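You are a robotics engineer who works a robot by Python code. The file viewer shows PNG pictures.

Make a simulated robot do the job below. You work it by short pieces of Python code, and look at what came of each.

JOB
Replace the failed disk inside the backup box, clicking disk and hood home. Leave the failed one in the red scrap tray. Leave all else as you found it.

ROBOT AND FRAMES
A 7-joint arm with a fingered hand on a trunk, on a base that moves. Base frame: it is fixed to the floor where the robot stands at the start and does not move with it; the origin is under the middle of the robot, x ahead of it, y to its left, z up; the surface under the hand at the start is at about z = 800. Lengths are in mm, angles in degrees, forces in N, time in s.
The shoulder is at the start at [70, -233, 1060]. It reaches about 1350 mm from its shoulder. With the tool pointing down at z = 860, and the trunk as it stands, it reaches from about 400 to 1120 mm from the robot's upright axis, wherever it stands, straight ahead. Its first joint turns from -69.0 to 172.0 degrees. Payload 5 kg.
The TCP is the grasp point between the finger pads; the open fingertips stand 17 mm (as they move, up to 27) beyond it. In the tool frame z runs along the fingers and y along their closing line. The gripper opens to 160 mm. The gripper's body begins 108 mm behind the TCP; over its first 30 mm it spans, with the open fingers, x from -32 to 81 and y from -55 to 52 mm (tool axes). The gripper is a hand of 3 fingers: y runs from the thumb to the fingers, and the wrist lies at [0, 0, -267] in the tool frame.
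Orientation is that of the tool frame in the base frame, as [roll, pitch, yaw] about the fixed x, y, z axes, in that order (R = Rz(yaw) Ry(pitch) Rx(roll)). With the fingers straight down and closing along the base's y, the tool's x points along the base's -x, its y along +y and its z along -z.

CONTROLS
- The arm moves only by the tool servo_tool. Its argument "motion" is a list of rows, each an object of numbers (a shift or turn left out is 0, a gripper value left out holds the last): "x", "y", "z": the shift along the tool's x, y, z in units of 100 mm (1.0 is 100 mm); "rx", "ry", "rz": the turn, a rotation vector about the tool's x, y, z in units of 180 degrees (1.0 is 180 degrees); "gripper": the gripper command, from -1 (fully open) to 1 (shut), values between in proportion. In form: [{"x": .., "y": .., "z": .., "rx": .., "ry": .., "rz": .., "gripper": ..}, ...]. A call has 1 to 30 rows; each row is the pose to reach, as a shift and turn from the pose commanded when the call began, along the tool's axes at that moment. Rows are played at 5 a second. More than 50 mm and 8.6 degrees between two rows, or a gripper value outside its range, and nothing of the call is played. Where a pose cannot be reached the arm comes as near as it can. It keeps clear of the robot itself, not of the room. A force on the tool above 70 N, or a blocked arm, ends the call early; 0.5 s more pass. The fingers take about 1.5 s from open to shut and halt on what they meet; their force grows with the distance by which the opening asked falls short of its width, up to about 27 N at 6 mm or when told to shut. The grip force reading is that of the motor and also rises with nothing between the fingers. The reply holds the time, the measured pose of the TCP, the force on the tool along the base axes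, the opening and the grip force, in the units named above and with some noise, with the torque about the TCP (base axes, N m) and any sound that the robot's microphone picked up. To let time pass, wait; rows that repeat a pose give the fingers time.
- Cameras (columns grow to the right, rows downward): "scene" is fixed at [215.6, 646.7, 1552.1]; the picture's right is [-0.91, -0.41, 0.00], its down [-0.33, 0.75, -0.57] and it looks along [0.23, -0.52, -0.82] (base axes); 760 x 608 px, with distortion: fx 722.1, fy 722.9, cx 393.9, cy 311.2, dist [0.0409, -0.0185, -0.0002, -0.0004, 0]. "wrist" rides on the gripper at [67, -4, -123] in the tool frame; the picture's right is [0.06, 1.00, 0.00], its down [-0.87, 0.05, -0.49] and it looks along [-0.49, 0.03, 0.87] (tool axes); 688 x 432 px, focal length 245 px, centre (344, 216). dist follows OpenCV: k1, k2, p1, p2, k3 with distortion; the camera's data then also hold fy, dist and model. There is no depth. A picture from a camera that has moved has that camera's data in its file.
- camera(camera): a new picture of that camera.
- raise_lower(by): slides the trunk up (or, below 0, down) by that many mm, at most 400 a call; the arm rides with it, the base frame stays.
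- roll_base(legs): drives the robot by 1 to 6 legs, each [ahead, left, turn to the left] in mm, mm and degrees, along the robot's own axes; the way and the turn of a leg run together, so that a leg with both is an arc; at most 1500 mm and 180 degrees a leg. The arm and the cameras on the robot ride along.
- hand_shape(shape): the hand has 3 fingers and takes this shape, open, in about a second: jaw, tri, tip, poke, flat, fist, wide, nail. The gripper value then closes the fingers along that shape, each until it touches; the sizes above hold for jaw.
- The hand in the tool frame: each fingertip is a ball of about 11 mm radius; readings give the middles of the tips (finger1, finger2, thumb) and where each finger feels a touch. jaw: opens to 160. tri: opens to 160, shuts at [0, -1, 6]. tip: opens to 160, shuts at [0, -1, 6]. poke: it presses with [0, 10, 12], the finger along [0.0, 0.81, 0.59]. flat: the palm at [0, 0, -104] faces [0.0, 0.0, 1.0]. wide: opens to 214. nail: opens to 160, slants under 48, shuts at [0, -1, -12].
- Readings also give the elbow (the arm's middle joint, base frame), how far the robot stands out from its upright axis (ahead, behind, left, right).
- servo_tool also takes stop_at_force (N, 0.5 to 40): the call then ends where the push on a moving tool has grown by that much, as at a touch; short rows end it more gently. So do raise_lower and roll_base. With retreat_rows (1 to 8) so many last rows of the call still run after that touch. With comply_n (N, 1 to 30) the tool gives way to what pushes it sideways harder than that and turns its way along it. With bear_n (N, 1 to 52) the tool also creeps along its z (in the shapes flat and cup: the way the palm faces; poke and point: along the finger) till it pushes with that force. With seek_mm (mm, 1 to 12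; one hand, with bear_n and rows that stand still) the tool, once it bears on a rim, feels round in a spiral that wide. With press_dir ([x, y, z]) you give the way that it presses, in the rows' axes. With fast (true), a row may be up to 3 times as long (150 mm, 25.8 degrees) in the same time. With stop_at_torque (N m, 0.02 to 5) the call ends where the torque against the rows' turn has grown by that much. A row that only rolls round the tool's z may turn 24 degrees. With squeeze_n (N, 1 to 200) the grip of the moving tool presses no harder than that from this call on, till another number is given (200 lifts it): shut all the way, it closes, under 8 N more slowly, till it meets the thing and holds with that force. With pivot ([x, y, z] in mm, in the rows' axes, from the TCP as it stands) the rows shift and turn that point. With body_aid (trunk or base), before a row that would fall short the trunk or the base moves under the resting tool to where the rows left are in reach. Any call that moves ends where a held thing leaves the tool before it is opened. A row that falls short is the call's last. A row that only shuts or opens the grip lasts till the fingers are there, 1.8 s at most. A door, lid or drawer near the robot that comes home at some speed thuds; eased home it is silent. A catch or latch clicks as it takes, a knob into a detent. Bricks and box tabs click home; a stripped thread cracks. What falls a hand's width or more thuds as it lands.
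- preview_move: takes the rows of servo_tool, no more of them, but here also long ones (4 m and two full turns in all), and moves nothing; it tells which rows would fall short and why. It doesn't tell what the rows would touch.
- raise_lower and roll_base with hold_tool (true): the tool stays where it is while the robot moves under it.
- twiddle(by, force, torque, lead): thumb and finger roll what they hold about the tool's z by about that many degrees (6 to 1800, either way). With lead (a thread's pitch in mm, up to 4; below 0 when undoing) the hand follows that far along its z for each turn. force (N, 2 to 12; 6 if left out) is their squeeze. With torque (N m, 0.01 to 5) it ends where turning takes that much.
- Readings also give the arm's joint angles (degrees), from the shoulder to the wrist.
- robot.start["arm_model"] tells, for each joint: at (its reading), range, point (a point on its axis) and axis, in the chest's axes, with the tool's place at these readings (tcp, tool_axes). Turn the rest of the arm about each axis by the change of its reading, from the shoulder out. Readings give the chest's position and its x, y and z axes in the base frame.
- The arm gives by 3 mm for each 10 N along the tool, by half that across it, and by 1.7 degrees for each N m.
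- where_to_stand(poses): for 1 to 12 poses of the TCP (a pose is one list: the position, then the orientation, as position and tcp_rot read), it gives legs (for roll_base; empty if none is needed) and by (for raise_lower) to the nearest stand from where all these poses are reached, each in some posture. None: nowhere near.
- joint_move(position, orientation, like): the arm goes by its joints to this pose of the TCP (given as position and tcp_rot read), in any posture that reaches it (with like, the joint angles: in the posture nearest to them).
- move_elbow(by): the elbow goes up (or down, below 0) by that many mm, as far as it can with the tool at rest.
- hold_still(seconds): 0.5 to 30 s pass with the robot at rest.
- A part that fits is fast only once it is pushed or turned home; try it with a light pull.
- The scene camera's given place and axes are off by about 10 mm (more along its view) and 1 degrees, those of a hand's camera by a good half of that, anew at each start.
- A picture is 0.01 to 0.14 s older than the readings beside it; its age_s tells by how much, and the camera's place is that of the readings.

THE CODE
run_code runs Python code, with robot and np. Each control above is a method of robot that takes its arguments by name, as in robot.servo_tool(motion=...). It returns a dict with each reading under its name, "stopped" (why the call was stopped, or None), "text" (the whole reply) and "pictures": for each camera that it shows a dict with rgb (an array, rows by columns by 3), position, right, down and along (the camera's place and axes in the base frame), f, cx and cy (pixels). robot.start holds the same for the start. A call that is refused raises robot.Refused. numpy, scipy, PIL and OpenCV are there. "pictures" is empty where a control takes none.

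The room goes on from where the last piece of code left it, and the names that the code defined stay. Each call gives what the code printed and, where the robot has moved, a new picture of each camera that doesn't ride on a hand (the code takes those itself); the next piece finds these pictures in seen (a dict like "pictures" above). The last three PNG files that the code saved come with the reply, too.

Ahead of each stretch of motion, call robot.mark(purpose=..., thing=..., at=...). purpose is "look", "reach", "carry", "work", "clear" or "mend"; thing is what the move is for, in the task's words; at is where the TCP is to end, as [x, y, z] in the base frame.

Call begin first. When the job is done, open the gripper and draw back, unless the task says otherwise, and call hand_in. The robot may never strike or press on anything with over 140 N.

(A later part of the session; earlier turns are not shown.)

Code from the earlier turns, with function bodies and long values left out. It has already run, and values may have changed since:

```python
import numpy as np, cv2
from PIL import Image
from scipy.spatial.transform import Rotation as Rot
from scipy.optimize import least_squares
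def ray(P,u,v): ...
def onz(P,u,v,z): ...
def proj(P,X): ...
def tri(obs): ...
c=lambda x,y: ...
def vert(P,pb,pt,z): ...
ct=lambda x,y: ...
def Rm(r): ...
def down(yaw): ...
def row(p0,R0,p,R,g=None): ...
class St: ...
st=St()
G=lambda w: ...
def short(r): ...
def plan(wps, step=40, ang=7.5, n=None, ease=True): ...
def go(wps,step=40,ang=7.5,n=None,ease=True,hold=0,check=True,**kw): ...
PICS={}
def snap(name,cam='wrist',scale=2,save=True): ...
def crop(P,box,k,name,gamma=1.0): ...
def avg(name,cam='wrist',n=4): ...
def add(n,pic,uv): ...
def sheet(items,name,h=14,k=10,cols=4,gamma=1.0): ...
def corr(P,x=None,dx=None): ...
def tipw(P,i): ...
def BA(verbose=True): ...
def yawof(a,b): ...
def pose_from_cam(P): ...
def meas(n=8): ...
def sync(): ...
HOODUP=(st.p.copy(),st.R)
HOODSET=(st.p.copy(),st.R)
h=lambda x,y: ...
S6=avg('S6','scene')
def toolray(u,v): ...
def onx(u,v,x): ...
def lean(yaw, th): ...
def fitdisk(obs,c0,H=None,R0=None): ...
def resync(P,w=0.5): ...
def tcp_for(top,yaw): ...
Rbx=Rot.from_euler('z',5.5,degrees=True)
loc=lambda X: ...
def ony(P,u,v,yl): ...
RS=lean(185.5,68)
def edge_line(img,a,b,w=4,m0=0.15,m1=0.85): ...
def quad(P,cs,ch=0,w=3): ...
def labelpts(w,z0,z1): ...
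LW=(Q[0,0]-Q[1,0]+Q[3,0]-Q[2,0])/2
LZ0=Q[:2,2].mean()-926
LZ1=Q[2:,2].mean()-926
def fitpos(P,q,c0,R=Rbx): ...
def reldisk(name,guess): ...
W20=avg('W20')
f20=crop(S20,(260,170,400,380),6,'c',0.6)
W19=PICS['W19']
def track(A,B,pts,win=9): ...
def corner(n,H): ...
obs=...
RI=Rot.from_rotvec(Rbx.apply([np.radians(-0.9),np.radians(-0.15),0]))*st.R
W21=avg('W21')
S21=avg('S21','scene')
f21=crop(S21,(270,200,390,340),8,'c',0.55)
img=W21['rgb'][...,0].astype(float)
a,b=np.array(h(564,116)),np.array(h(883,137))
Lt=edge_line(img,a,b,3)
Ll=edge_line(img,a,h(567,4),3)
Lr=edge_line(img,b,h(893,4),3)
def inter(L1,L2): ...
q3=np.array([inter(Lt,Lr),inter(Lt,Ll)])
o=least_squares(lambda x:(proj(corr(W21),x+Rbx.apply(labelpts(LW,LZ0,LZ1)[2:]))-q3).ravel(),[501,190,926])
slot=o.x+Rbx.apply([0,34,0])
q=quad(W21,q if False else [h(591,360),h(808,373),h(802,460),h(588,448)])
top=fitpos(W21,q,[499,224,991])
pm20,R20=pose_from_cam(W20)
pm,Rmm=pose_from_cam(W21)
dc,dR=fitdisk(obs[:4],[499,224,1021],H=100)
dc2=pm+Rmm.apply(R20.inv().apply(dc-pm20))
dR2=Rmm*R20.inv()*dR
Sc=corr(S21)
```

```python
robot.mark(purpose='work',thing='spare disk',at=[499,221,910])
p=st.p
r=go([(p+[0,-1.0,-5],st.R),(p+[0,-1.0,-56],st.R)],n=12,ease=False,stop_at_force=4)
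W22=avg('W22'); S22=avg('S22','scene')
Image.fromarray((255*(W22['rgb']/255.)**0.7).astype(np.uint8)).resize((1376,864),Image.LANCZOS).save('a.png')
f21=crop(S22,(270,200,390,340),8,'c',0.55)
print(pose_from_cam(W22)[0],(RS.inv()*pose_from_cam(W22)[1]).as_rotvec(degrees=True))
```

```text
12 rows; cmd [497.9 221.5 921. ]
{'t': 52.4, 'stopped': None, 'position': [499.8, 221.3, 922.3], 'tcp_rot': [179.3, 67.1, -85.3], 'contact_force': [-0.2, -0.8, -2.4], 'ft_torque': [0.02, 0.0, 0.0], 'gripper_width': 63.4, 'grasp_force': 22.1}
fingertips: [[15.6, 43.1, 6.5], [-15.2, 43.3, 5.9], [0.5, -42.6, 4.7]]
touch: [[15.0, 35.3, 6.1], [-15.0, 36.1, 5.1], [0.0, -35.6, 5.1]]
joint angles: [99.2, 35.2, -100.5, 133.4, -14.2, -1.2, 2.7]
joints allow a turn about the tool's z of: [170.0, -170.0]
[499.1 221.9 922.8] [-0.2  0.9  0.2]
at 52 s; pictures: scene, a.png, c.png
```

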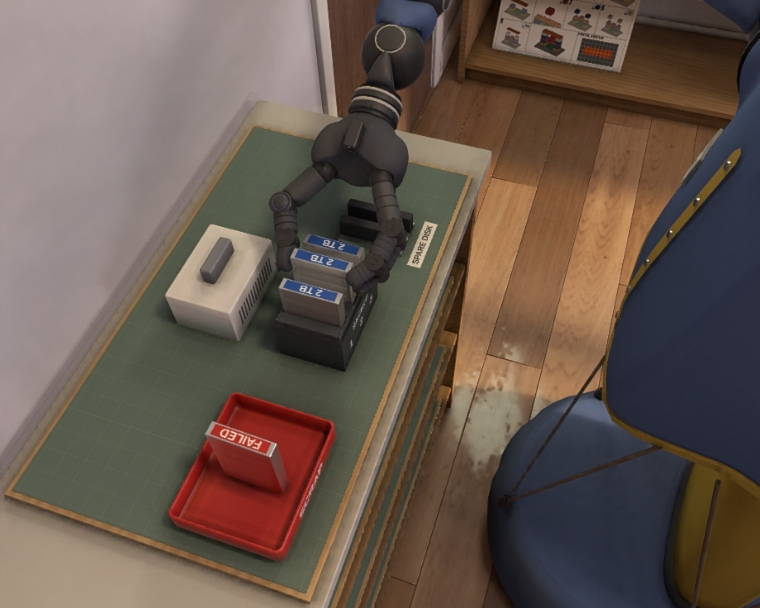

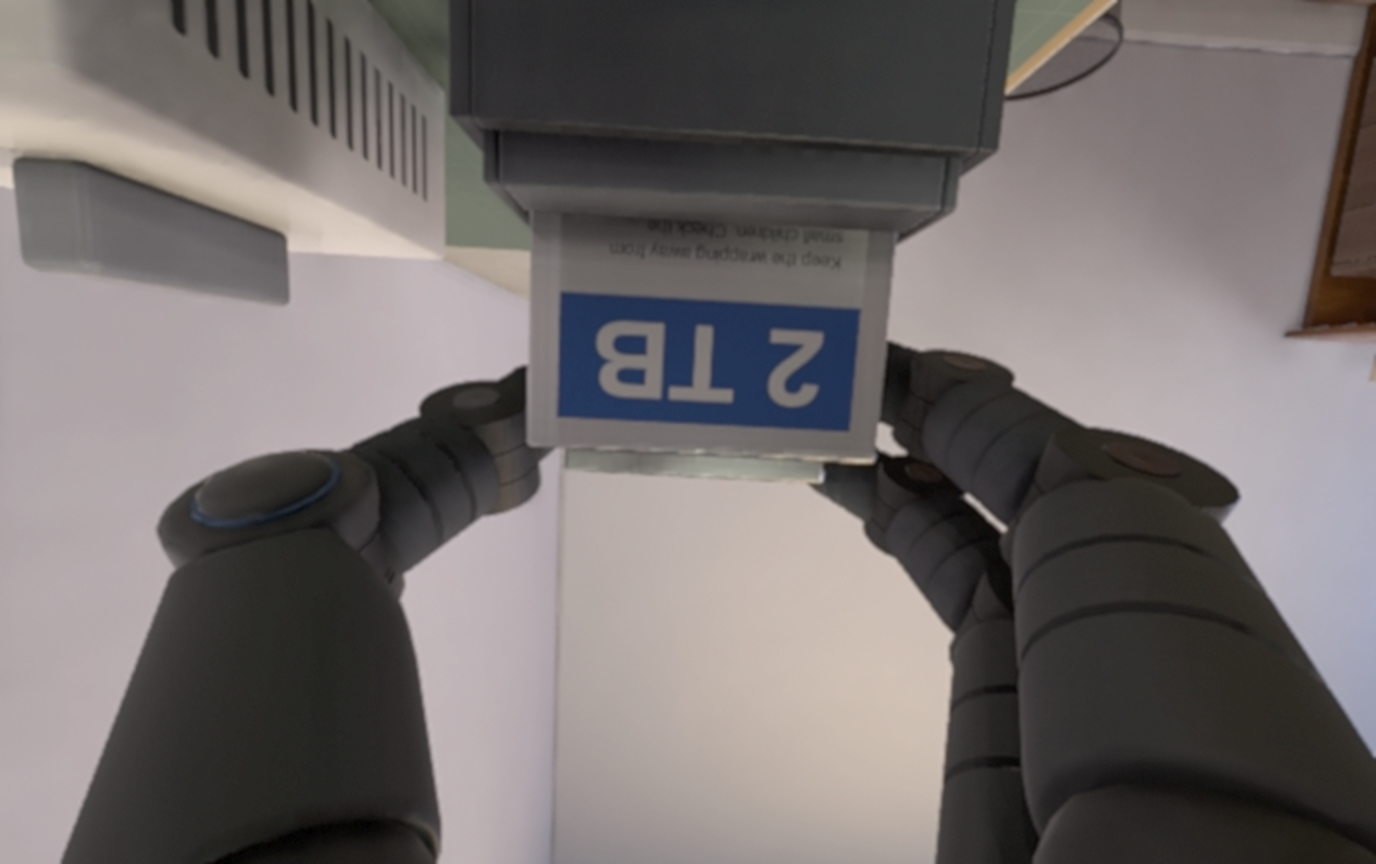

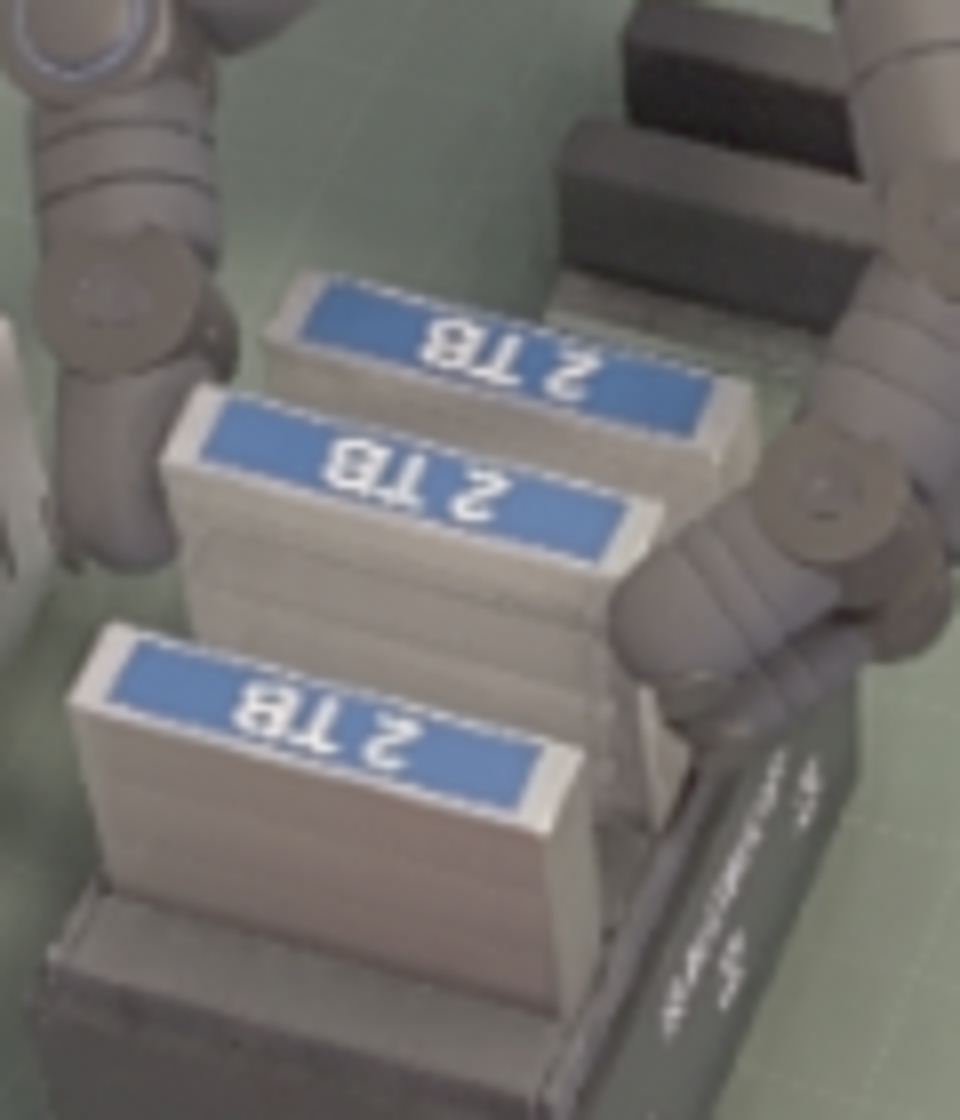

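```python
robot.mark(purpose='work',thing='spare disk',at=[499,221,910])
p=st.p
r=go([(p+[0,0,-15.5],st.R)],n=8,ease=False,hold=1,stop_at_force=22)
W23=avg('W23'); S23=avg('S23','scene')
Image.fromarray((255*(W23['rgb']/255.)**0.7).astype(np.uint8)).resize((1376,864),Image.LANCZOS).save('a.png')
f21=crop(S23,(270,200,390,340),8,'c',0.55)
print(pose_from_cam(W23)[0],(RS.inv()*pose_from_cam(W23)[1]).as_rotvec(degrees=True))
```

```text
9 rows; cmd [497.9 221.5 905.5]
{'t': 54.4, 'stopped': None, 'position': [499.2, 221.1, 910.2], 'tcp_rot': [179.8, 67.3, -84.9], 'contact_force': [2.1, 3.2, 13.8], 'ft_torque': [0.04, -0.04, -0.05], 'gripper_width': 63.6, 'grasp_force': 21.4}
fingertips: [[15.6, 43.1, 6.5], [-15.2, 43.3, 5.9], [0.5, -42.6, 4.7]]
touch: [[14.8, 34.4, 5.7], [-15.4, 34.7, 6.1], [0.2, -34.7, 5.3]]
joint angles: [98.4, 35.1, -101.5, 133.3, -13.3, -1.9, 1.2]
joints allow a turn about the tool's z of: [170.0, -170.0]
heard: snap
[498.6 220.6 909.3] [-0.   0.7  0. ]
at 54 s; pictures: scene, a.png, c.png
```

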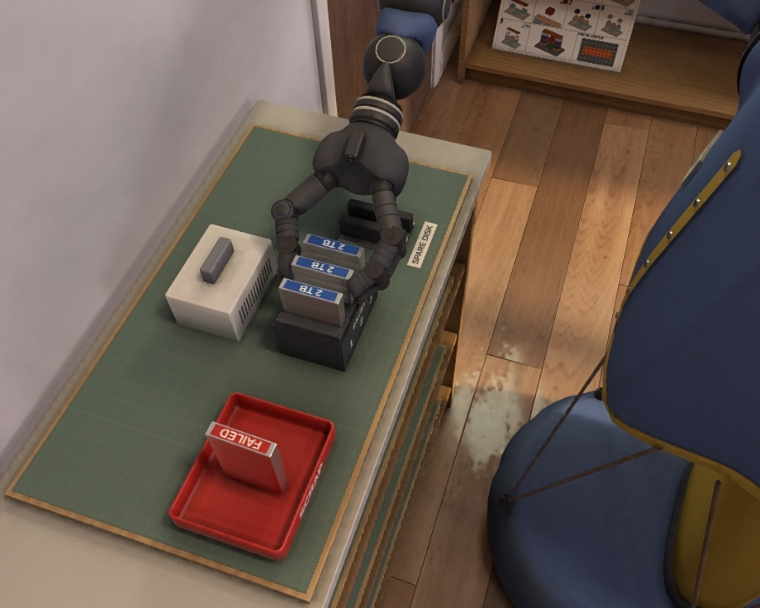

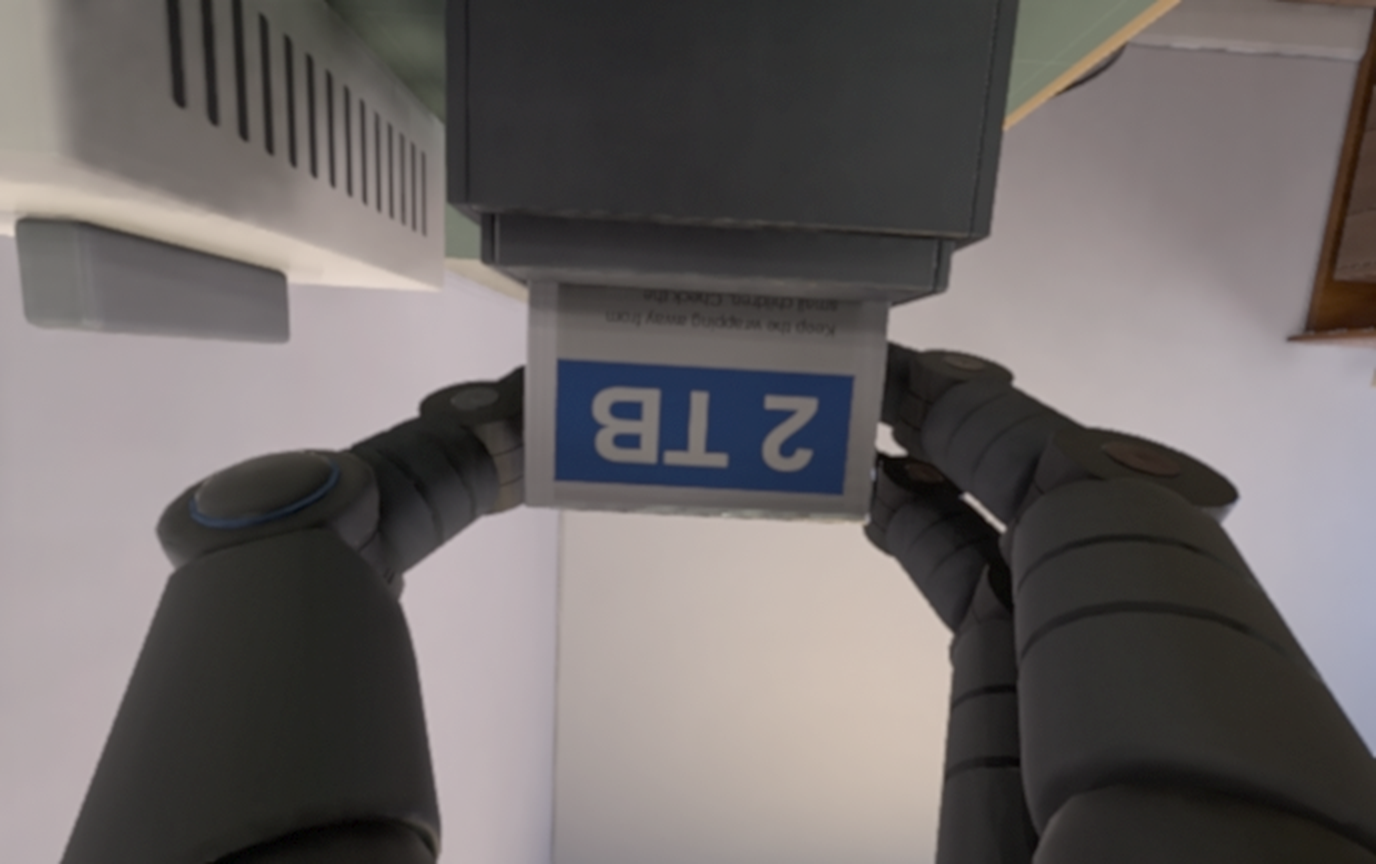

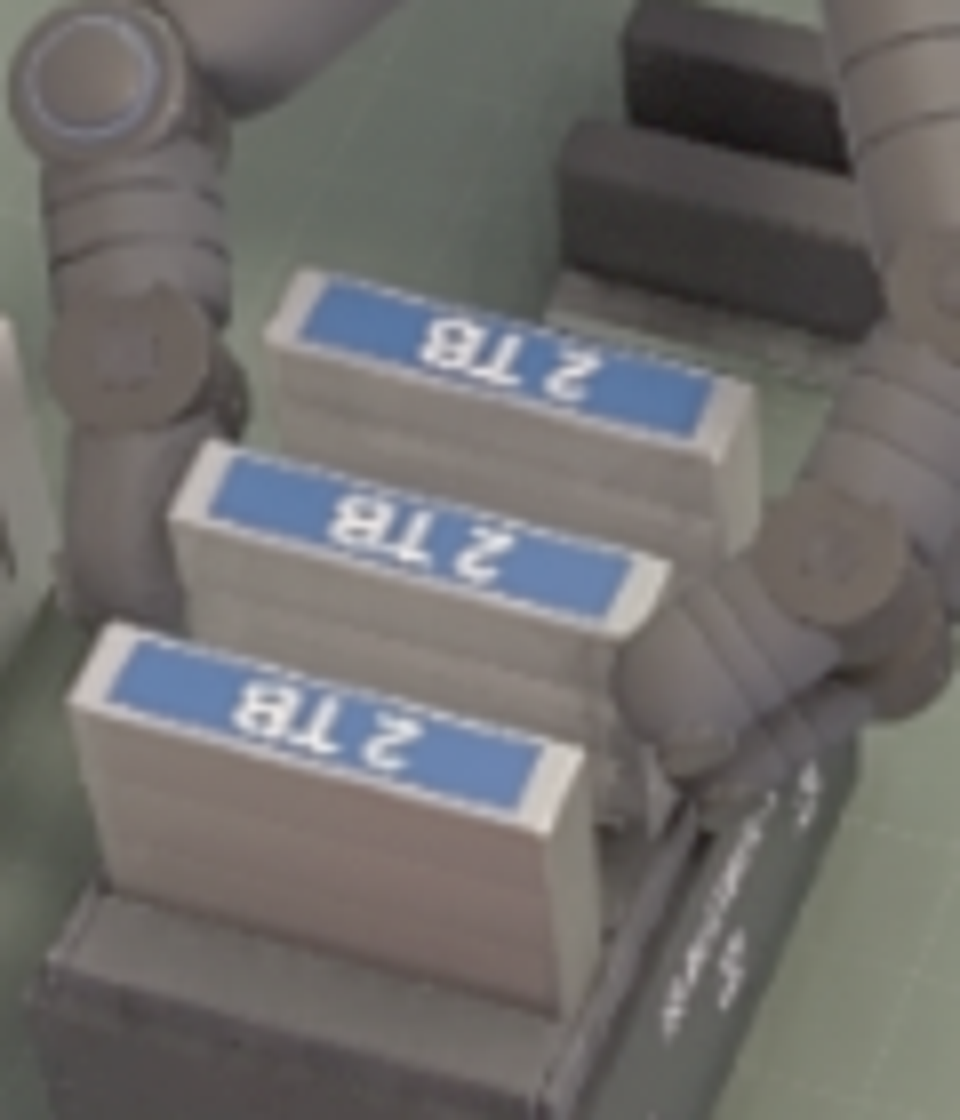

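```python
p=st.p
r=go([(p+[0,0,4.0],st.R)],n=3,ease=False,hold=3)
S24=avg('S24','scene')
print(track(S23,S24,[(322,267),(335,244),(311,291)],win=5))
```

```text
6 rows; cmd [497.9 221.5 909.5]
{'t': 55.7, 'stopped': None, 'position': [499.3, 220.9, 910.7], 'tcp_rot': [179.8, 67.3, -85.0], 'contact_force': [0.2, 4.0, -0.9], 'ft_torque': [-0.03, -0.07, 0.01], 'gripper_width': 63.6, 'grasp_force': 21.8}
mean force: [0.74, 3.85, 0.22]
fingertips: [[15.6, 43.1, 6.5], [-15.2, 43.3, 5.9], [0.5, -42.6, 4.7]]
touch: [[14.6, 35.2, 6.0], [-15.0, 35.7, 5.2], [-0.3, -34.8, 4.9]]
joint angles: [98.5, 35.2, -101.3, 133.4, -13.6, -1.9, 1.4]
joints allow a turn about the tool's z of: [170.0, -170.0]
[(np.float64(0.0), np.float64(0.0), 0.99), (np.float64(0.0), np.float64(0.0), 1.0), (np.float64(0.0), np.float64(0.0), 0.99)]
at 56 s; pictures: scene
```

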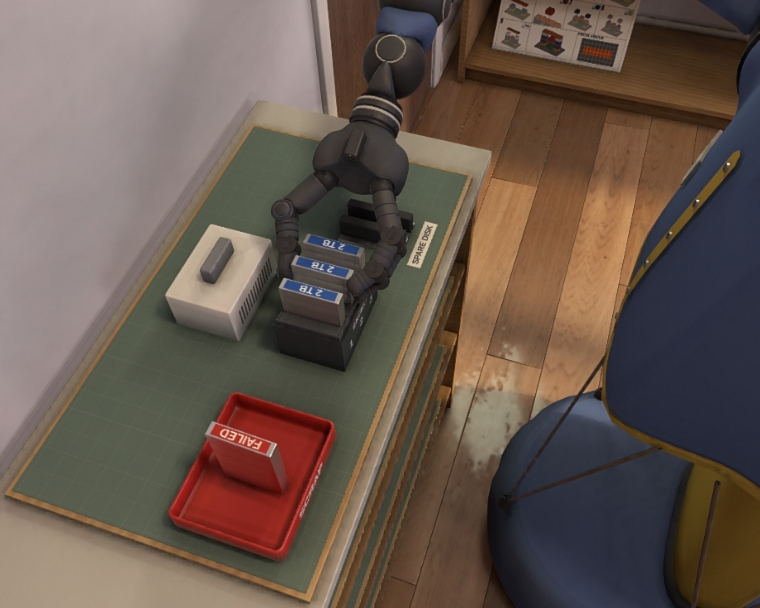

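```python
p=st.p
r=go([(p+[0,0.5,1.4],st.R)],n=1,ease=False,hold=3)
S25=avg('S25','scene')
print(track(S23,S25,[(322,267),(335,244),(311,291)],win=5))
```

```text
4 rows; cmd [497.9 222.  910.9]
{'t': 56.6, 'stopped': None, 'position': [498.4, 222.0, 910.2], 'tcp_rot': [179.6, 67.2, -85.0], 'contact_force': [1.2, 2.0, -3.8], 'ft_torque': [0.02, -0.08, -0.02], 'gripper_width': 63.6, 'grasp_force': 22.0}
mean force: [0.8, 1.52, -4.14]
fingertips: [[15.6, 43.1, 6.5], [-15.2, 43.3, 5.9], [0.5, -42.6, 4.7]]
touch: [[15.6, 35.1, 6.4], [-15.5, 35.0, 5.1], [-0.2, -35.1, 5.1]]
joint angles: [98.6, 35.1, -101.3, 133.4, -13.7, -1.9, 1.5]
joints allow a turn about the tool's z of: [170.0, -170.0]
[(np.float64(0.0), np.float64(0.0), 1.0), (np.float64(0.0), np.float64(0.0), 0.99), (np.float64(0.0), np.float64(0.0), 0.99)]
at 57 s; pictures: scene
```

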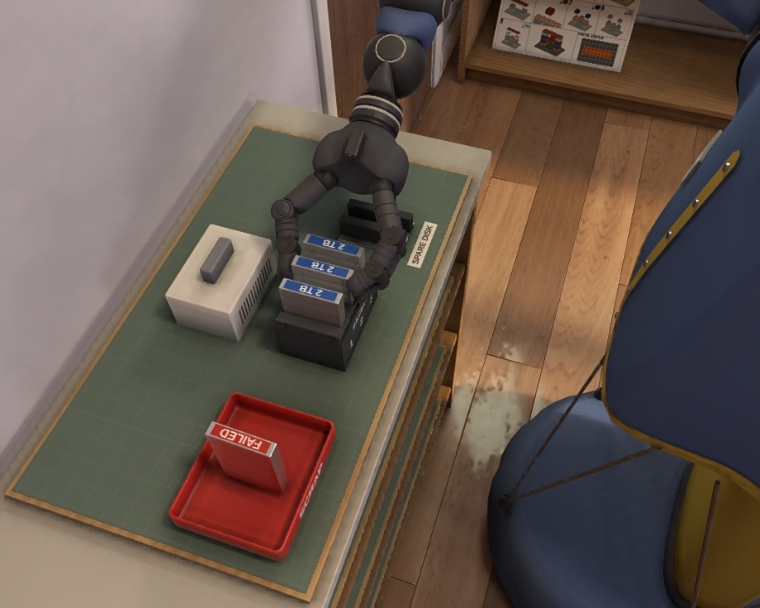

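```python
robot.mark(purpose='clear',thing='spare disk',at=[502,220,965])
r=robot.servo_tool(motion=[dict(gripper=G(90))],squeeze_n=200); st.g=G(90); st.last=r; short(r)
st.p=np.array([499.0,222.0,911.5]); st.R=Rm(r)
HS=np.array([635.2,238.2,893.2]); RH=HOODSET[1]
robot.mark(purpose='reach',thing='hood of the backup box',at=HS.round().tolist())
r=go([([499.5,221,945],lean(185.5,60),G(90)),([520,223,975],lean(185.5,44),G(88)),([600,234,972],lean(185.7,16),G(66)),([633,238,940],RH,G(50)),(HS+[0,0,22],RH,G(44))],step=32,hold=1)
W26=avg('W26'); S26=avg('S26','scene')
Image.fromarray(W26['rgb']).resize((1376,864),Image.LANCZOS).save('a.png')
f26=crop(S26,(150,160,400,380),4,'c',0.7)
print(pose_from_cam(W26)[0],pose_from_cam(W26)[1].as_euler('xyz',degrees=True))
print('hood moved?',track(S6,S26,[(170,297),(236,316),(237,338)],win=6),'disk',track(S23,S26,[(322,267)],win=5))
```

```text
{'t': 57.8, 'stopped': None, 'position': [498.3, 220.3, 912.9], 'tcp_rot': [179.4, 67.2, -85.1], 'contact_force': [-0.1, 0.4, -0.8], 'ft_torque': [-0.02, 0.06, 0.0], 'gripper_width': 90.9, 'grasp_force': 0.1}
mean force: [0.42, 0.29, -1.71]
fingertips: [[14.5, 55.3, 6.5], [-14.8, 55.5, 6.0], [-0.1, -56.6, 4.7]]
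joint angles: [98.6, 35.2, -101.2, 133.4, -13.7, -1.7, 1.7]
joints allow a turn about the tool's z of: [170.0, -170.0]
13 rows; cmd [635.2 238.2 915.2]
{'t': 60.8, 'stopped': None, 'position': [636.1, 237.2, 916.0], 'tcp_rot': [179.9, 0.0, -84.4], 'contact_force': [-0.1, -0.4, -0.3], 'ft_torque': [0.01, 0.01, 0.02], 'gripper_width': 43.3, 'grasp_force': 0.1}
fingertips: [[14.7, 31.5, 6.3], [-15.5, 31.9, 6.2], [-0.2, -31.3, 4.1]]
joint angles: [131.0, -3.6, -113.2, 98.0, -58.2, 36.9, 8.0]
joints allow a turn about the tool's z of: [170.0, -150.0]
[634.8 237.7 914. ] [179.8  -0.1 -84.2]
hood moved? [(np.float64(0.0), np.float64(0.125), 1.0), (np.float64(0.0), np.float64(0.0), 1.0), (np.float64(0.0), np.float64(-0.125), 1.0)] disk [(np.float64(0.0), np.float64(0.0), 0.98)]
at 61 s; pictures: scene, a.png, c.png
```

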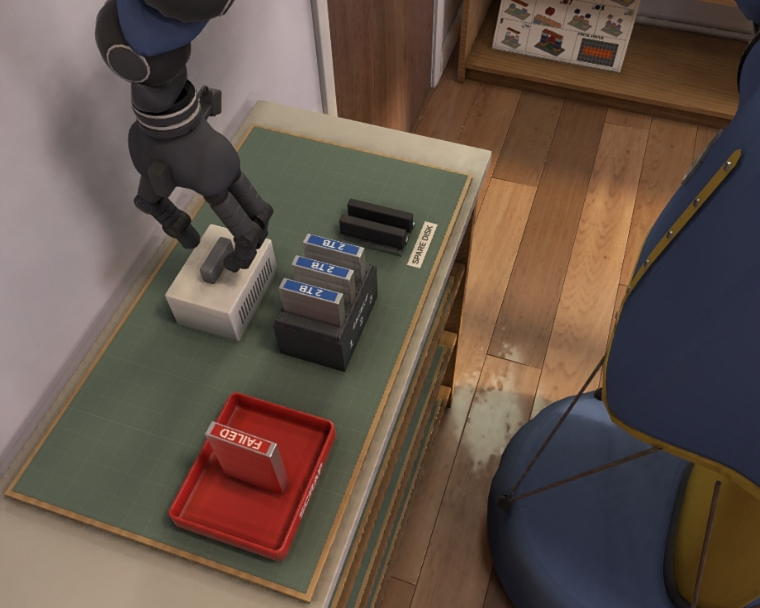

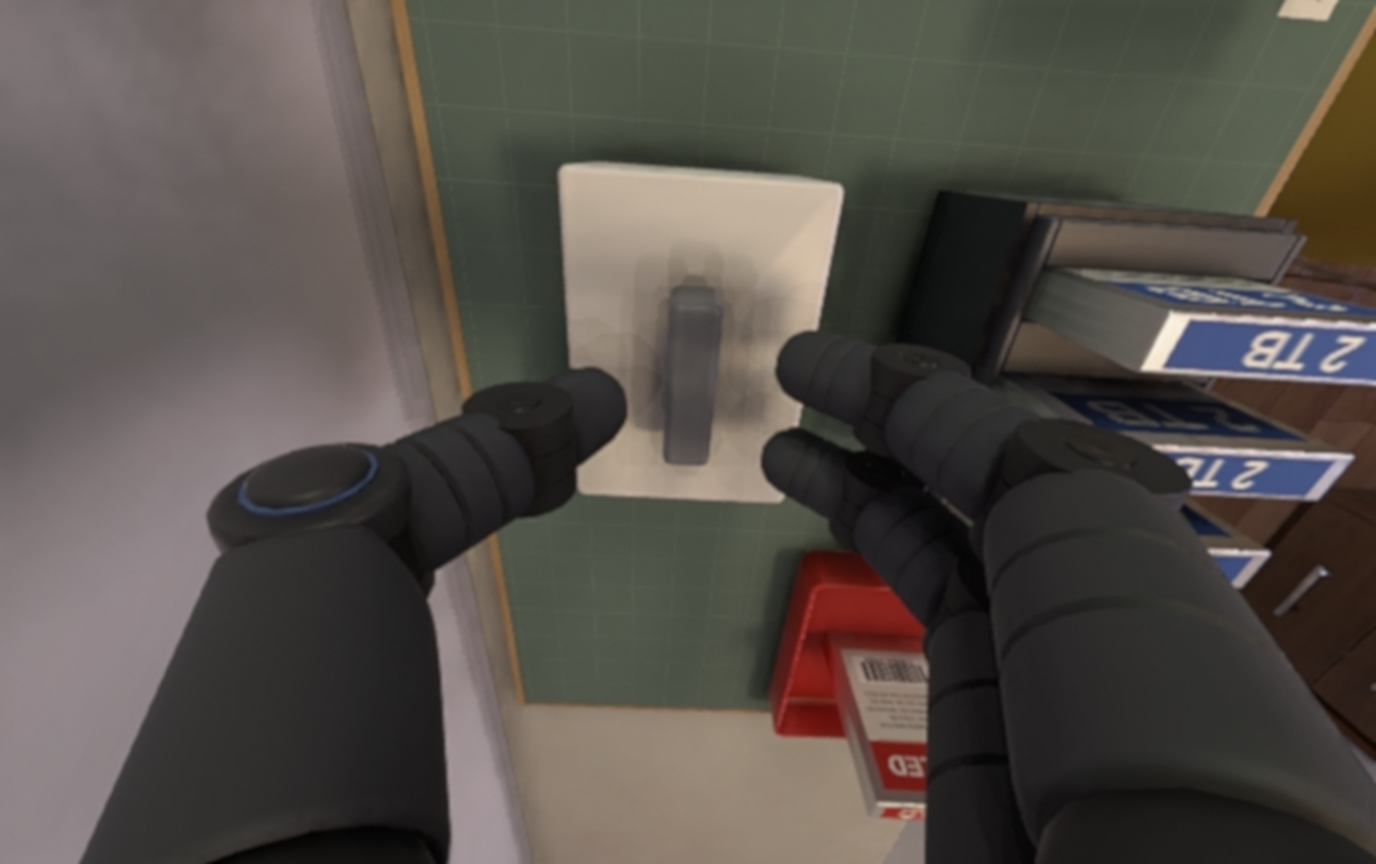

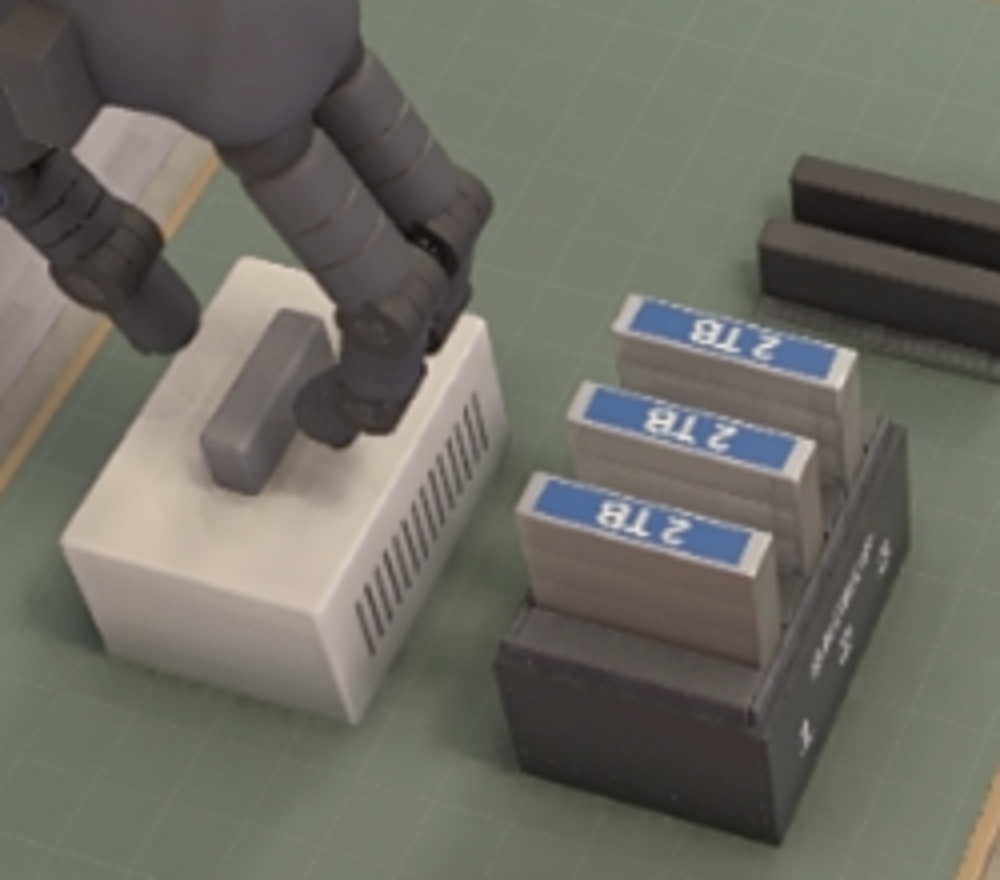

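```python
r=go([(st.p+[0,0.6,-21.8],st.R,G(32))],n=3)
r=robot.servo_tool(motion=[dict(gripper=1.0)]); st.g=1.0; st.last=r; short(r)
W27=avg('W27')
W3=PICS['W3'];W4=PICS['W4'];W5=PICS['W5']
def hoodlines(P):
    img=P['rgb'][...,0].astype(float)
    Ll=edge_line(img,h(541,175),h(552,370),4); Lr=edge_line(img,h(870,195),h(843,330),4); Lt=edge_line(img,h(560,159),h(850,180),4); Lb=edge_line(img,h(590,531),h(770,537),3)
    return np.array([inter(Ll,Lt),inter(Lr,Lt),inter(Lr,Lb),inter(Ll,Lb)])
for P in (W3,W4,W5,W27): print(hoodlines(P).round(2).tolist(),pose_from_cam(P)[0],pose_from_cam(P)[1].as_euler('xyz',degrees=True))
Image.fromarray(W27['rgb']).resize((1376,864),Image.LANCZOS).save('a.png')
```

```text
3 rows; cmd [635.2 238.8 893.4]
{'t': 61.8, 'stopped': None, 'position': [636.2, 237.6, 891.6], 'tcp_rot': [179.9, 0.0, -84.4], 'contact_force': [-0.3, -0.4, 0.0], 'ft_torque': [-0.04, 0.05, 0.01], 'gripper_width': 30.7, 'grasp_force': 0.1}
fingertips: [[15.3, 22.8, 5.0], [-14.7, 24.2, 4.8], [0.2, -24.9, 3.8]]
joint angles: [129.9, -4.1, -114.2, 98.5, -56.9, 35.3, 8.8]
joints allow a turn about the tool's z of: [170.0, -150.0]
{'t': 63.3, 'stopped': None, 'position': [636.2, 237.6, 891.5], 'tcp_rot': [179.9, 0.0, -84.4], 'contact_force': [-0.2, 0.3, -0.7], 'ft_torque': [-0.01, -0.02, -0.01], 'gripper_width': 12.0, 'grasp_force': 27.2}
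mean force: [-0.42, 0.0, 0.16]
fingertips: [[15.0, 16.2, 5.9], [-15.7, 14.6, 6.6], [0.4, -16.8, 3.7]]
touch: [[14.7, 8.5, 6.1], [-14.3, 8.0, 6.4], [-0.4, -8.0, 3.5]]
joint angles: [129.8, -4.1, -114.2, 98.5, -56.9, 35.3, 8.8]
joints allow a turn about the tool's z of: [170.0, -150.0]
[[269.16, 77.17], [437.19, 89.31], [397.62, 269.31], [282.69, 264.35]] [497.4 224.7 953.2] [179.7  -0.3 -84.2]
[[268.79, 77.6], [436.89, 89.26], [398.09, 269.06], [282.38, 264.71]] [497.8 225.4 971.5] [179.8  -0.4 -84.2]
[[268.5, 77.23], [436.93, 89.12], [397.02, 268.64], [282.49, 264.7]] [634.1 237.5 892. ] [179.8  -0.2 -84.2]
[[268.07, 76.91], [437.82, 89.89], [397.25, 269.93], [281.61, 265.88]] [635.8 238.2 891.7] [179.8  -0.1 -84.3]
at 63 s; pictures: scene, a.png
```

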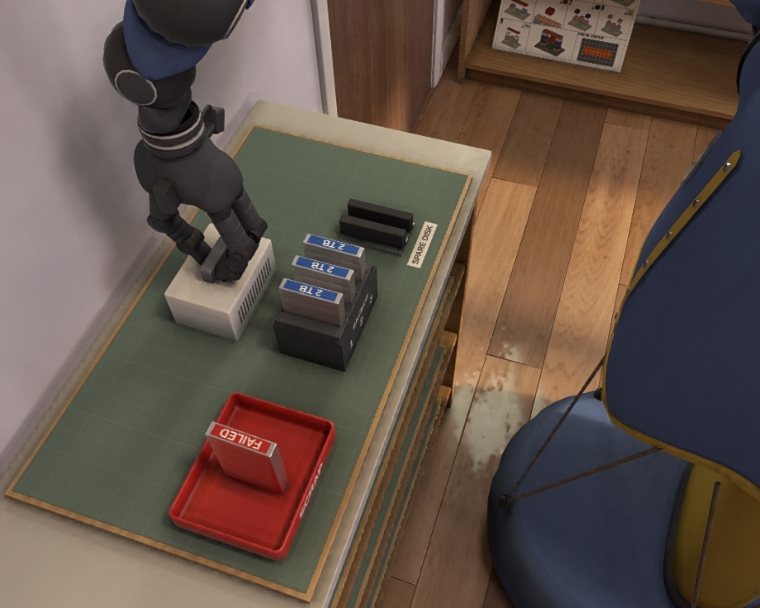

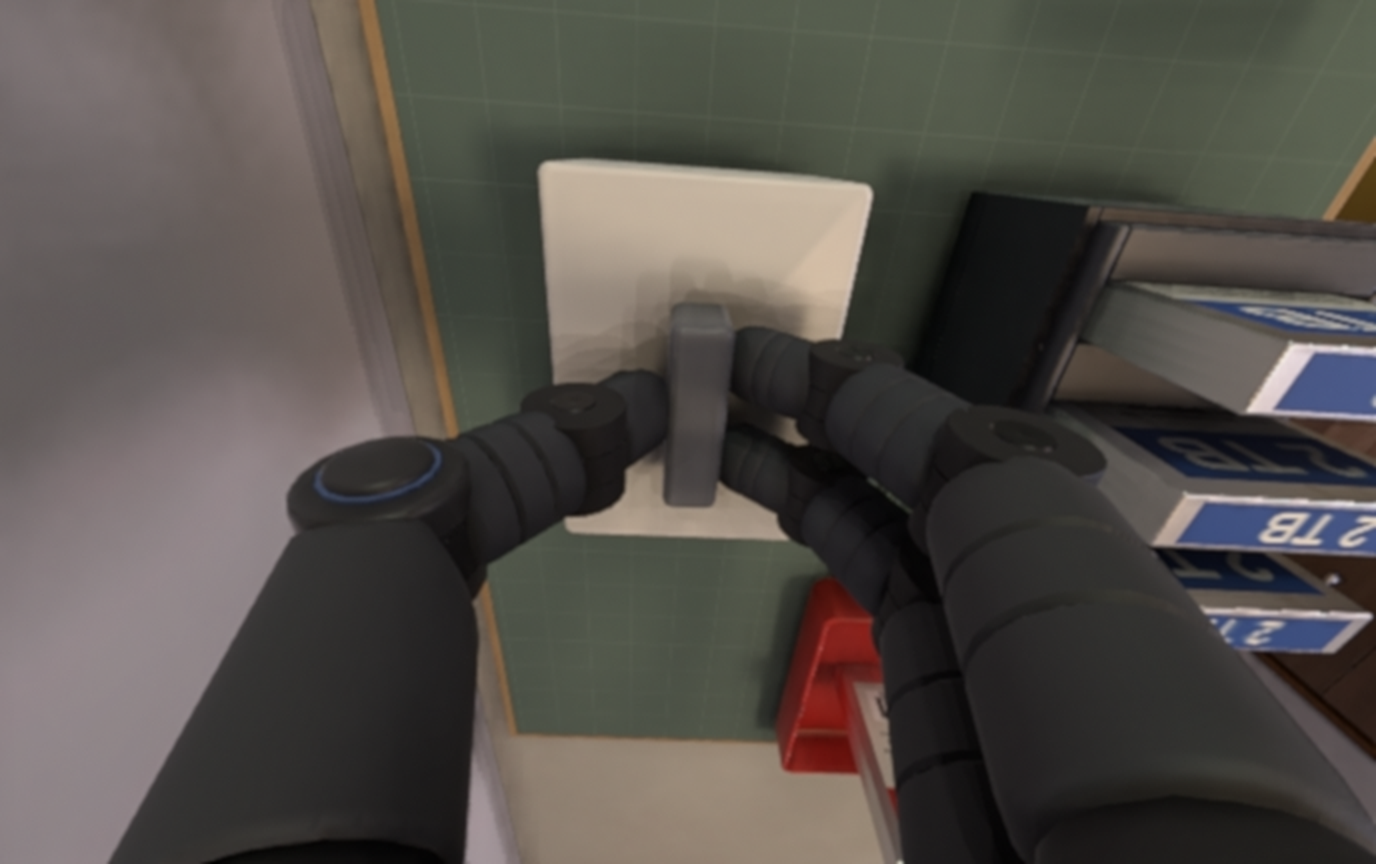

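```python
st.p=np.array([636.0,237.9,891.8]); st.R=pose_from_cam(W27)[1]
HB=np.array([497.7,225.1,953.0]); RU=HOODUP[1]
robot.mark(purpose='carry',thing='hood of the backup box',at=HB.round().tolist())
r=go([([636,238,930],st.R),([634,238,1000],st.R),([605,235,1038],RU),([520,227,1042],RU),([HB[0],HB[1],1028],RU),([HB[0],HB[1],1015],RU)],step=32,hold=2)
W28=avg('W28'); S28=avg('S28','scene')
print(hoodlines(W28).round(2).tolist(),pose_from_cam(W28)[0],pose_from_cam(W28)[1].as_euler('xyz',degrees=True))
f28=crop(S28,(240,160,420,380),5,'c',0.7)
```

```text
13 rows; cmd [ 497.7  225.1 1015. ]
{'t': 66.1, 'stopped': None, 'position': [496.2, 224.4, 1015.2], 'tcp_rot': [-179.9, -0.5, -84.3], 'contact_force': [0.1, 0.2, -1.2], 'ft_torque': [0.04, -0.01, -0.02], 'gripper_width': 12.0, 'grasp_force': 26.7}
mean force: [0.04, 0.44, -1.57]
fingertips: [[15.0, 16.2, 5.9], [-15.7, 14.6, 6.6], [0.4, -16.8, 3.7]]
touch: [[14.5, 8.1, 6.1], [-15.7, 7.3, 5.9], [0.1, -7.6, 3.5]]
joint angles: [139.5, 0.9, -101.2, 110.0, -60.7, 42.3, 19.7]
joints allow a turn about the tool's z of: [150.0, -210.0]
[[267.7, 77.35], [439.33, 89.69], [396.25, 269.77], [281.4, 266.49]] [ 494.3  223.9 1014. ] [179.9  -0.4 -84.1]
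at 66 s; pictures: scene, c.png
```

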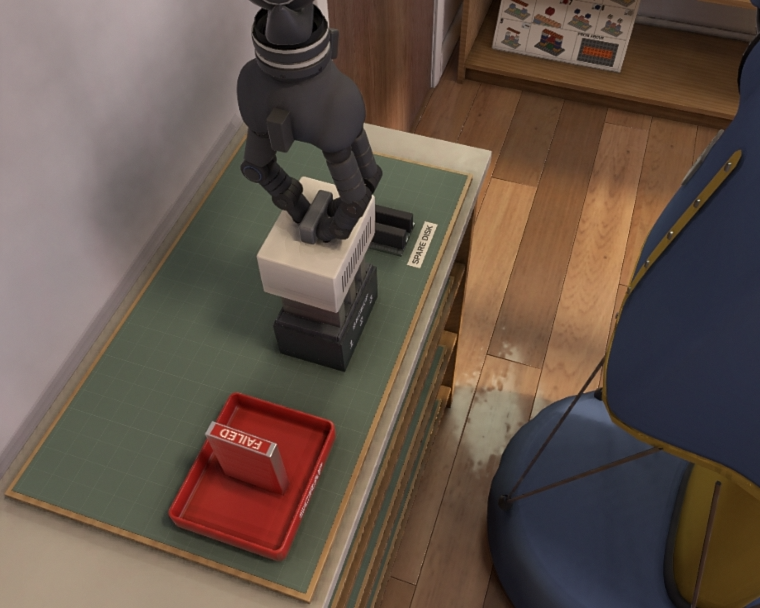

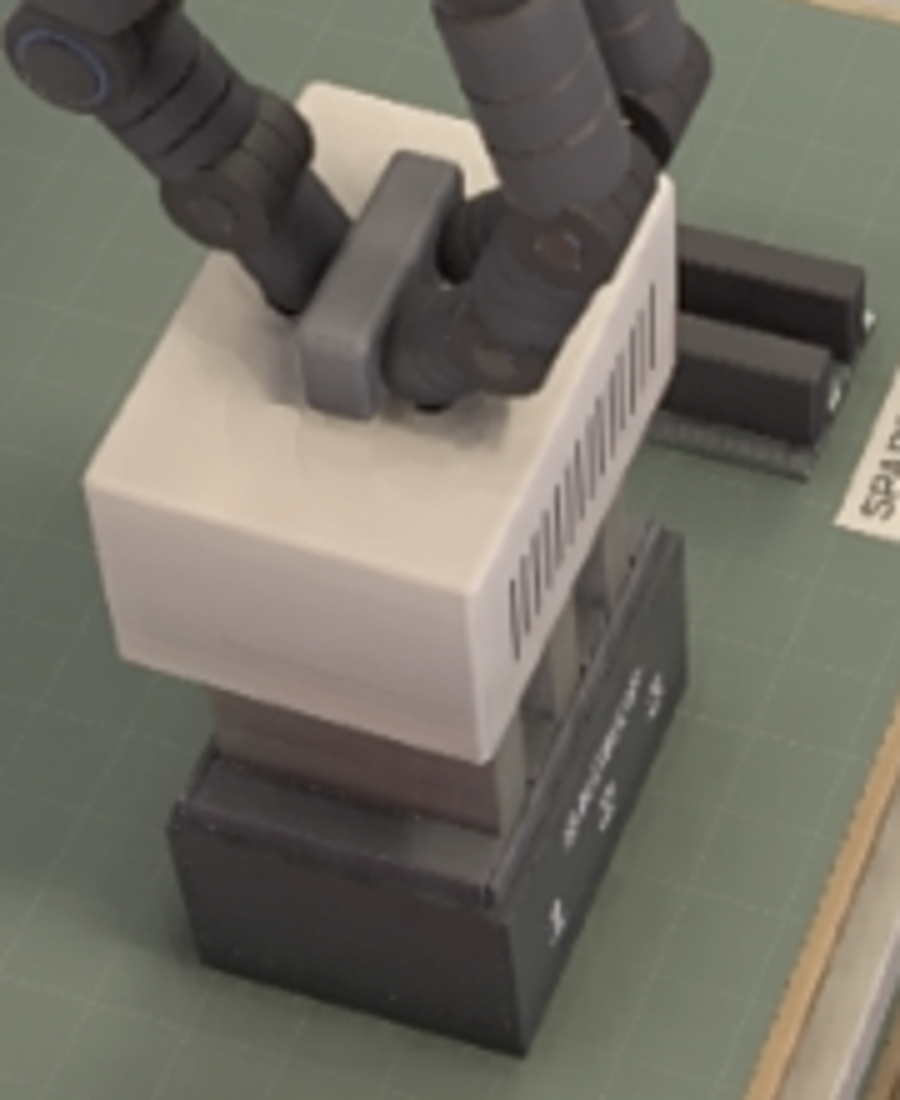

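```python
f4=lambda x,y:(240+(x+.5)/5-.5,180+(y+.5)/5-.5)
Sc=corr(S28)
ref=[onz(Sc,*f4(*uv),z) for uv,z in (((147,680),891.5),((497,780),891.5),((111,520),952.5),((481,621),952.5))]
now=[onz(Sc,*f28(*uv),z+43.8) for uv,z in (((118,655),891.5),((483,766),891.5),((83,482),952.5),((470,593),952.5))]
d=np.mean(np.array(ref)-np.array(now),0); print(np.array(ref)-np.array(now),d)
dx=(np.array([2.3,0.9])+d[:2])/2; print(dx)
if np.abs(dx).max()<3.5:
    p=st.p
    r=go([(p+[dx[0],dx[1],-7],st.R),(p+[dx[0],dx[1],-44],st.R)],n=9,ease=False,hold=1,stop_at_force=3)
    W29=avg('W29'); S29=avg('S29','scene')
    print(pose_from_cam(W29)[0],pose_from_cam(W29)[1].as_euler('xyz',degrees=True))
    print('scene shift vs. lifted hood',track(PICS['S4'],S29,[(263,284),(270,315),(339,335),(336,304),(306,207)],win=5))
    print('wrist shift of surroundings',track(W4,W29,[(390,318),(296,322),(372,325),(434,8+6)],win=6))
    f29=crop(S29,(240,180,420,380),5,'c',0.7)
```

```text
[[ -0.8   2.  -43.8]
 [  0.1  -0.  -43.8]
 [  0.6   1.6 -43.8]
 [  1.2  -0.2 -43.8]] [  0.3   0.9 -43.8]
[1.3 0.9]
10 rows; cmd [499. 226. 971.]
{'t': 68.6, 'stopped': None, 'position': [499.7, 227.8, 971.7], 'tcp_rot': [-179.9, -0.5, -84.3], 'contact_force': [-0.7, 0.3, -0.5], 'ft_torque': [-0.02, -0.02, 0.01], 'gripper_width': 12.0, 'grasp_force': 27.3}
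fingertips: [[15.0, 16.2, 5.9], [-15.7, 14.6, 6.6], [0.4, -16.8, 3.7]]
touch: [[14.8, 8.6, 6.0], [-14.6, 8.5, 5.7], [0.4, -8.6, 4.6]]
joint angles: [136.8, -0.1, -102.5, 111.7, -59.3, 38.3, 21.4]
joints allow a turn about the tool's z of: [150.0, -210.0]
[498.3 226.3 971.2] [180.   -0.4 -84.2]
scene shift vs. lifted hood [(np.float64(-2.0), np.float64(-1.0), 1.0), (np.float64(-2.5), np.float64(-1.375), 0.99), (np.float64(-2.375), np.float64(-0.75), 0.97), (np.float64(-2.125), np.float64(-0.125), 0.98), (np.float64(-1.875), np.float64(-1.25), 0.99)]
wrist shift of surroundings [(np.float64(1.125), np.float64(0.5), 0.99), (np.float64(1.0), np.float64(0.125), 1.0), (np.float64(1.125), np.float64(0.375), 1.0), (np.float64(2.0), np.float64(0.0), 1.0)]
at 69 s; pictures: scene, c.png
```

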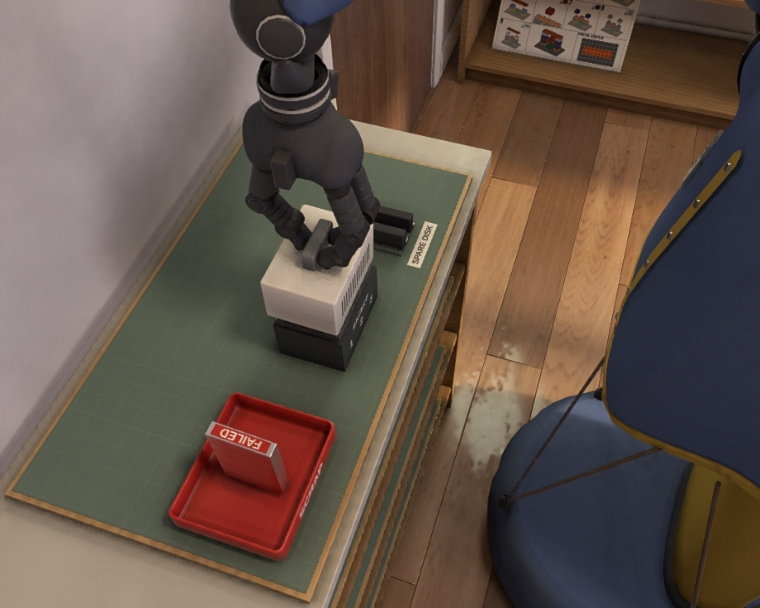

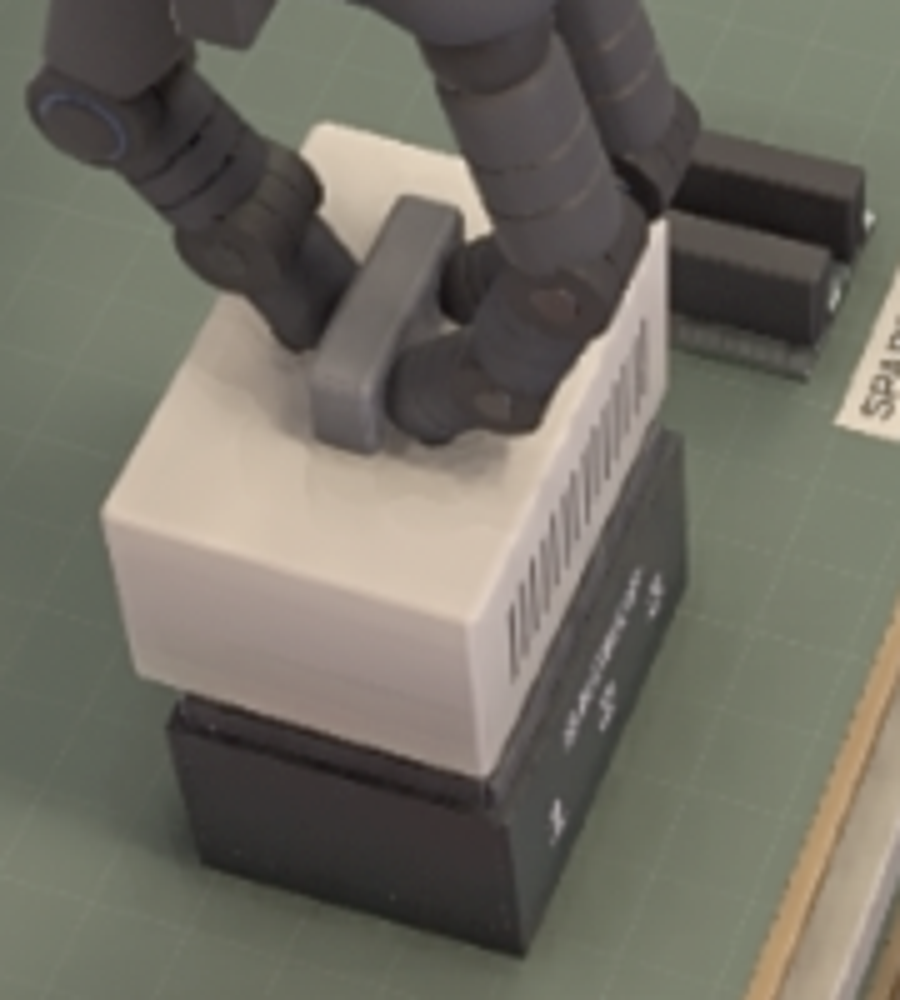

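```python
X=np.array([490,281,892.]); J=np.stack([(proj(Sc,X+e)[0]-proj(Sc,X)[0]) for e in np.eye(3)],1); print(J.round(2).tolist())
for dz in (0,0.8):
    print(dz,np.linalg.solve(J[:,:2],np.array([-2.44,-1.06])-J[:,2]*dz))
# lifted reference against seated hood, on the top corners
S3=PICS['S3'];S4=PICS['S4']
def corner_shift(A,B,a,b,win=5):
    ga=cv2.cvtColor(A['rgb'],cv2.COLOR_RGB2GRAY);gb=cv2.cvtColor(B['rgb'],cv2.COLOR_RGB2GRAY)
    t=cv2.resize(ga[a[1]-win:a[1]+win+1,a[0]-win:a[0]+win+1],None,fx=8,fy=8,interpolation=cv2.INTER_CUBIC); s_=cv2.resize(gb[b[1]-win-4:b[1]+win+5,b[0]-win-4:b[0]+win+5],None,fx=8,fy=8,interpolation=cv2.INTER_CUBIC)
    m=cv2.matchTemplate(s_,t,cv2.TM_CCOEFF_NORMED); y,x=np.unravel_index(m.argmax(),m.shape); return np.array(b)+[(x-32)/8,(y-32)/8]
for a,b in (((265,294),(262,284)),((337,314),(336,304)),((307,217),(305,206))):
    print(onz(Sc,*corner_shift(S3,S4,a,b),934.3+17.8)-onz(Sc,*a,934.3))
```

```text
[[-0.8, -0.43, -0.09], [-0.31, 0.69, -0.5]]
0 [ 3.1 -0.2]
0.8 [2.8 0.3]
[ 0.2 -0.1 17.8]
[-0.2  0.5 17.8]
[ 0.2 -0.2 17.8]
at 69 s; pictures: none, as the robot has not moved
```

```python
robot.mark(purpose='work',thing='hood of the backup box',at=HB.round().tolist())
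p=st.p
r=go([(p+[-2.8,-0.4,-3],st.R),(p+[-2.8,-0.4,-15],st.R)],n=7,ease=False,hold=1,stop_at_force=4)
W30=avg('W30'); S30=avg('S30','scene')
print(pose_from_cam(W30)[0],pose_from_cam(W30)[1].as_euler('xyz',degrees=True))
sh=track(S3,S30,[(265,294),(337,314),(307,217),(274,326),(341,344)],win=5); print(sh)
f29=crop(S30,(240,180,420,380),5,'c',0.7)
```

```text
8 rows; cmd [496.2 225.6 956. ]
{'t': 70.3, 'stopped': None, 'position': [496.6, 224.5, 956.7], 'tcp_rot': [-179.9, -0.5, -84.3], 'contact_force': [-0.3, 0.2, -0.7], 'ft_torque': [-0.04, 0.01, -0.03], 'gripper_width': 12.0, 'grasp_force': 27.0}
fingertips: [[15.0, 16.2, 5.9], [-15.7, 14.6, 6.6], [0.4, -16.8, 3.7]]
touch: [[15.9, 8.1, 5.6], [-15.6, 7.7, 5.9], [0.5, -8.0, 3.8]]
joint angles: [135.7, -0.2, -102.7, 112.6, -59.0, 36.9, 22.2]
joints allow a turn about the tool's z of: [150.0, -210.0]
[495.6 224.8 957.4] [180.   -0.4 -84.2]
[(np.float64(0.75), np.float64(-2.875), 1.0), (np.float64(1.375), np.float64(-1.375), 0.99), (np.float64(0.875), np.float64(-3.25), 0.99), (np.float64(-0.625), np.float64(-3.125), 0.98), (np.float64(0.0), np.float64(-1.875), 0.99)]
at 70 s; pictures: scene, c.png
```

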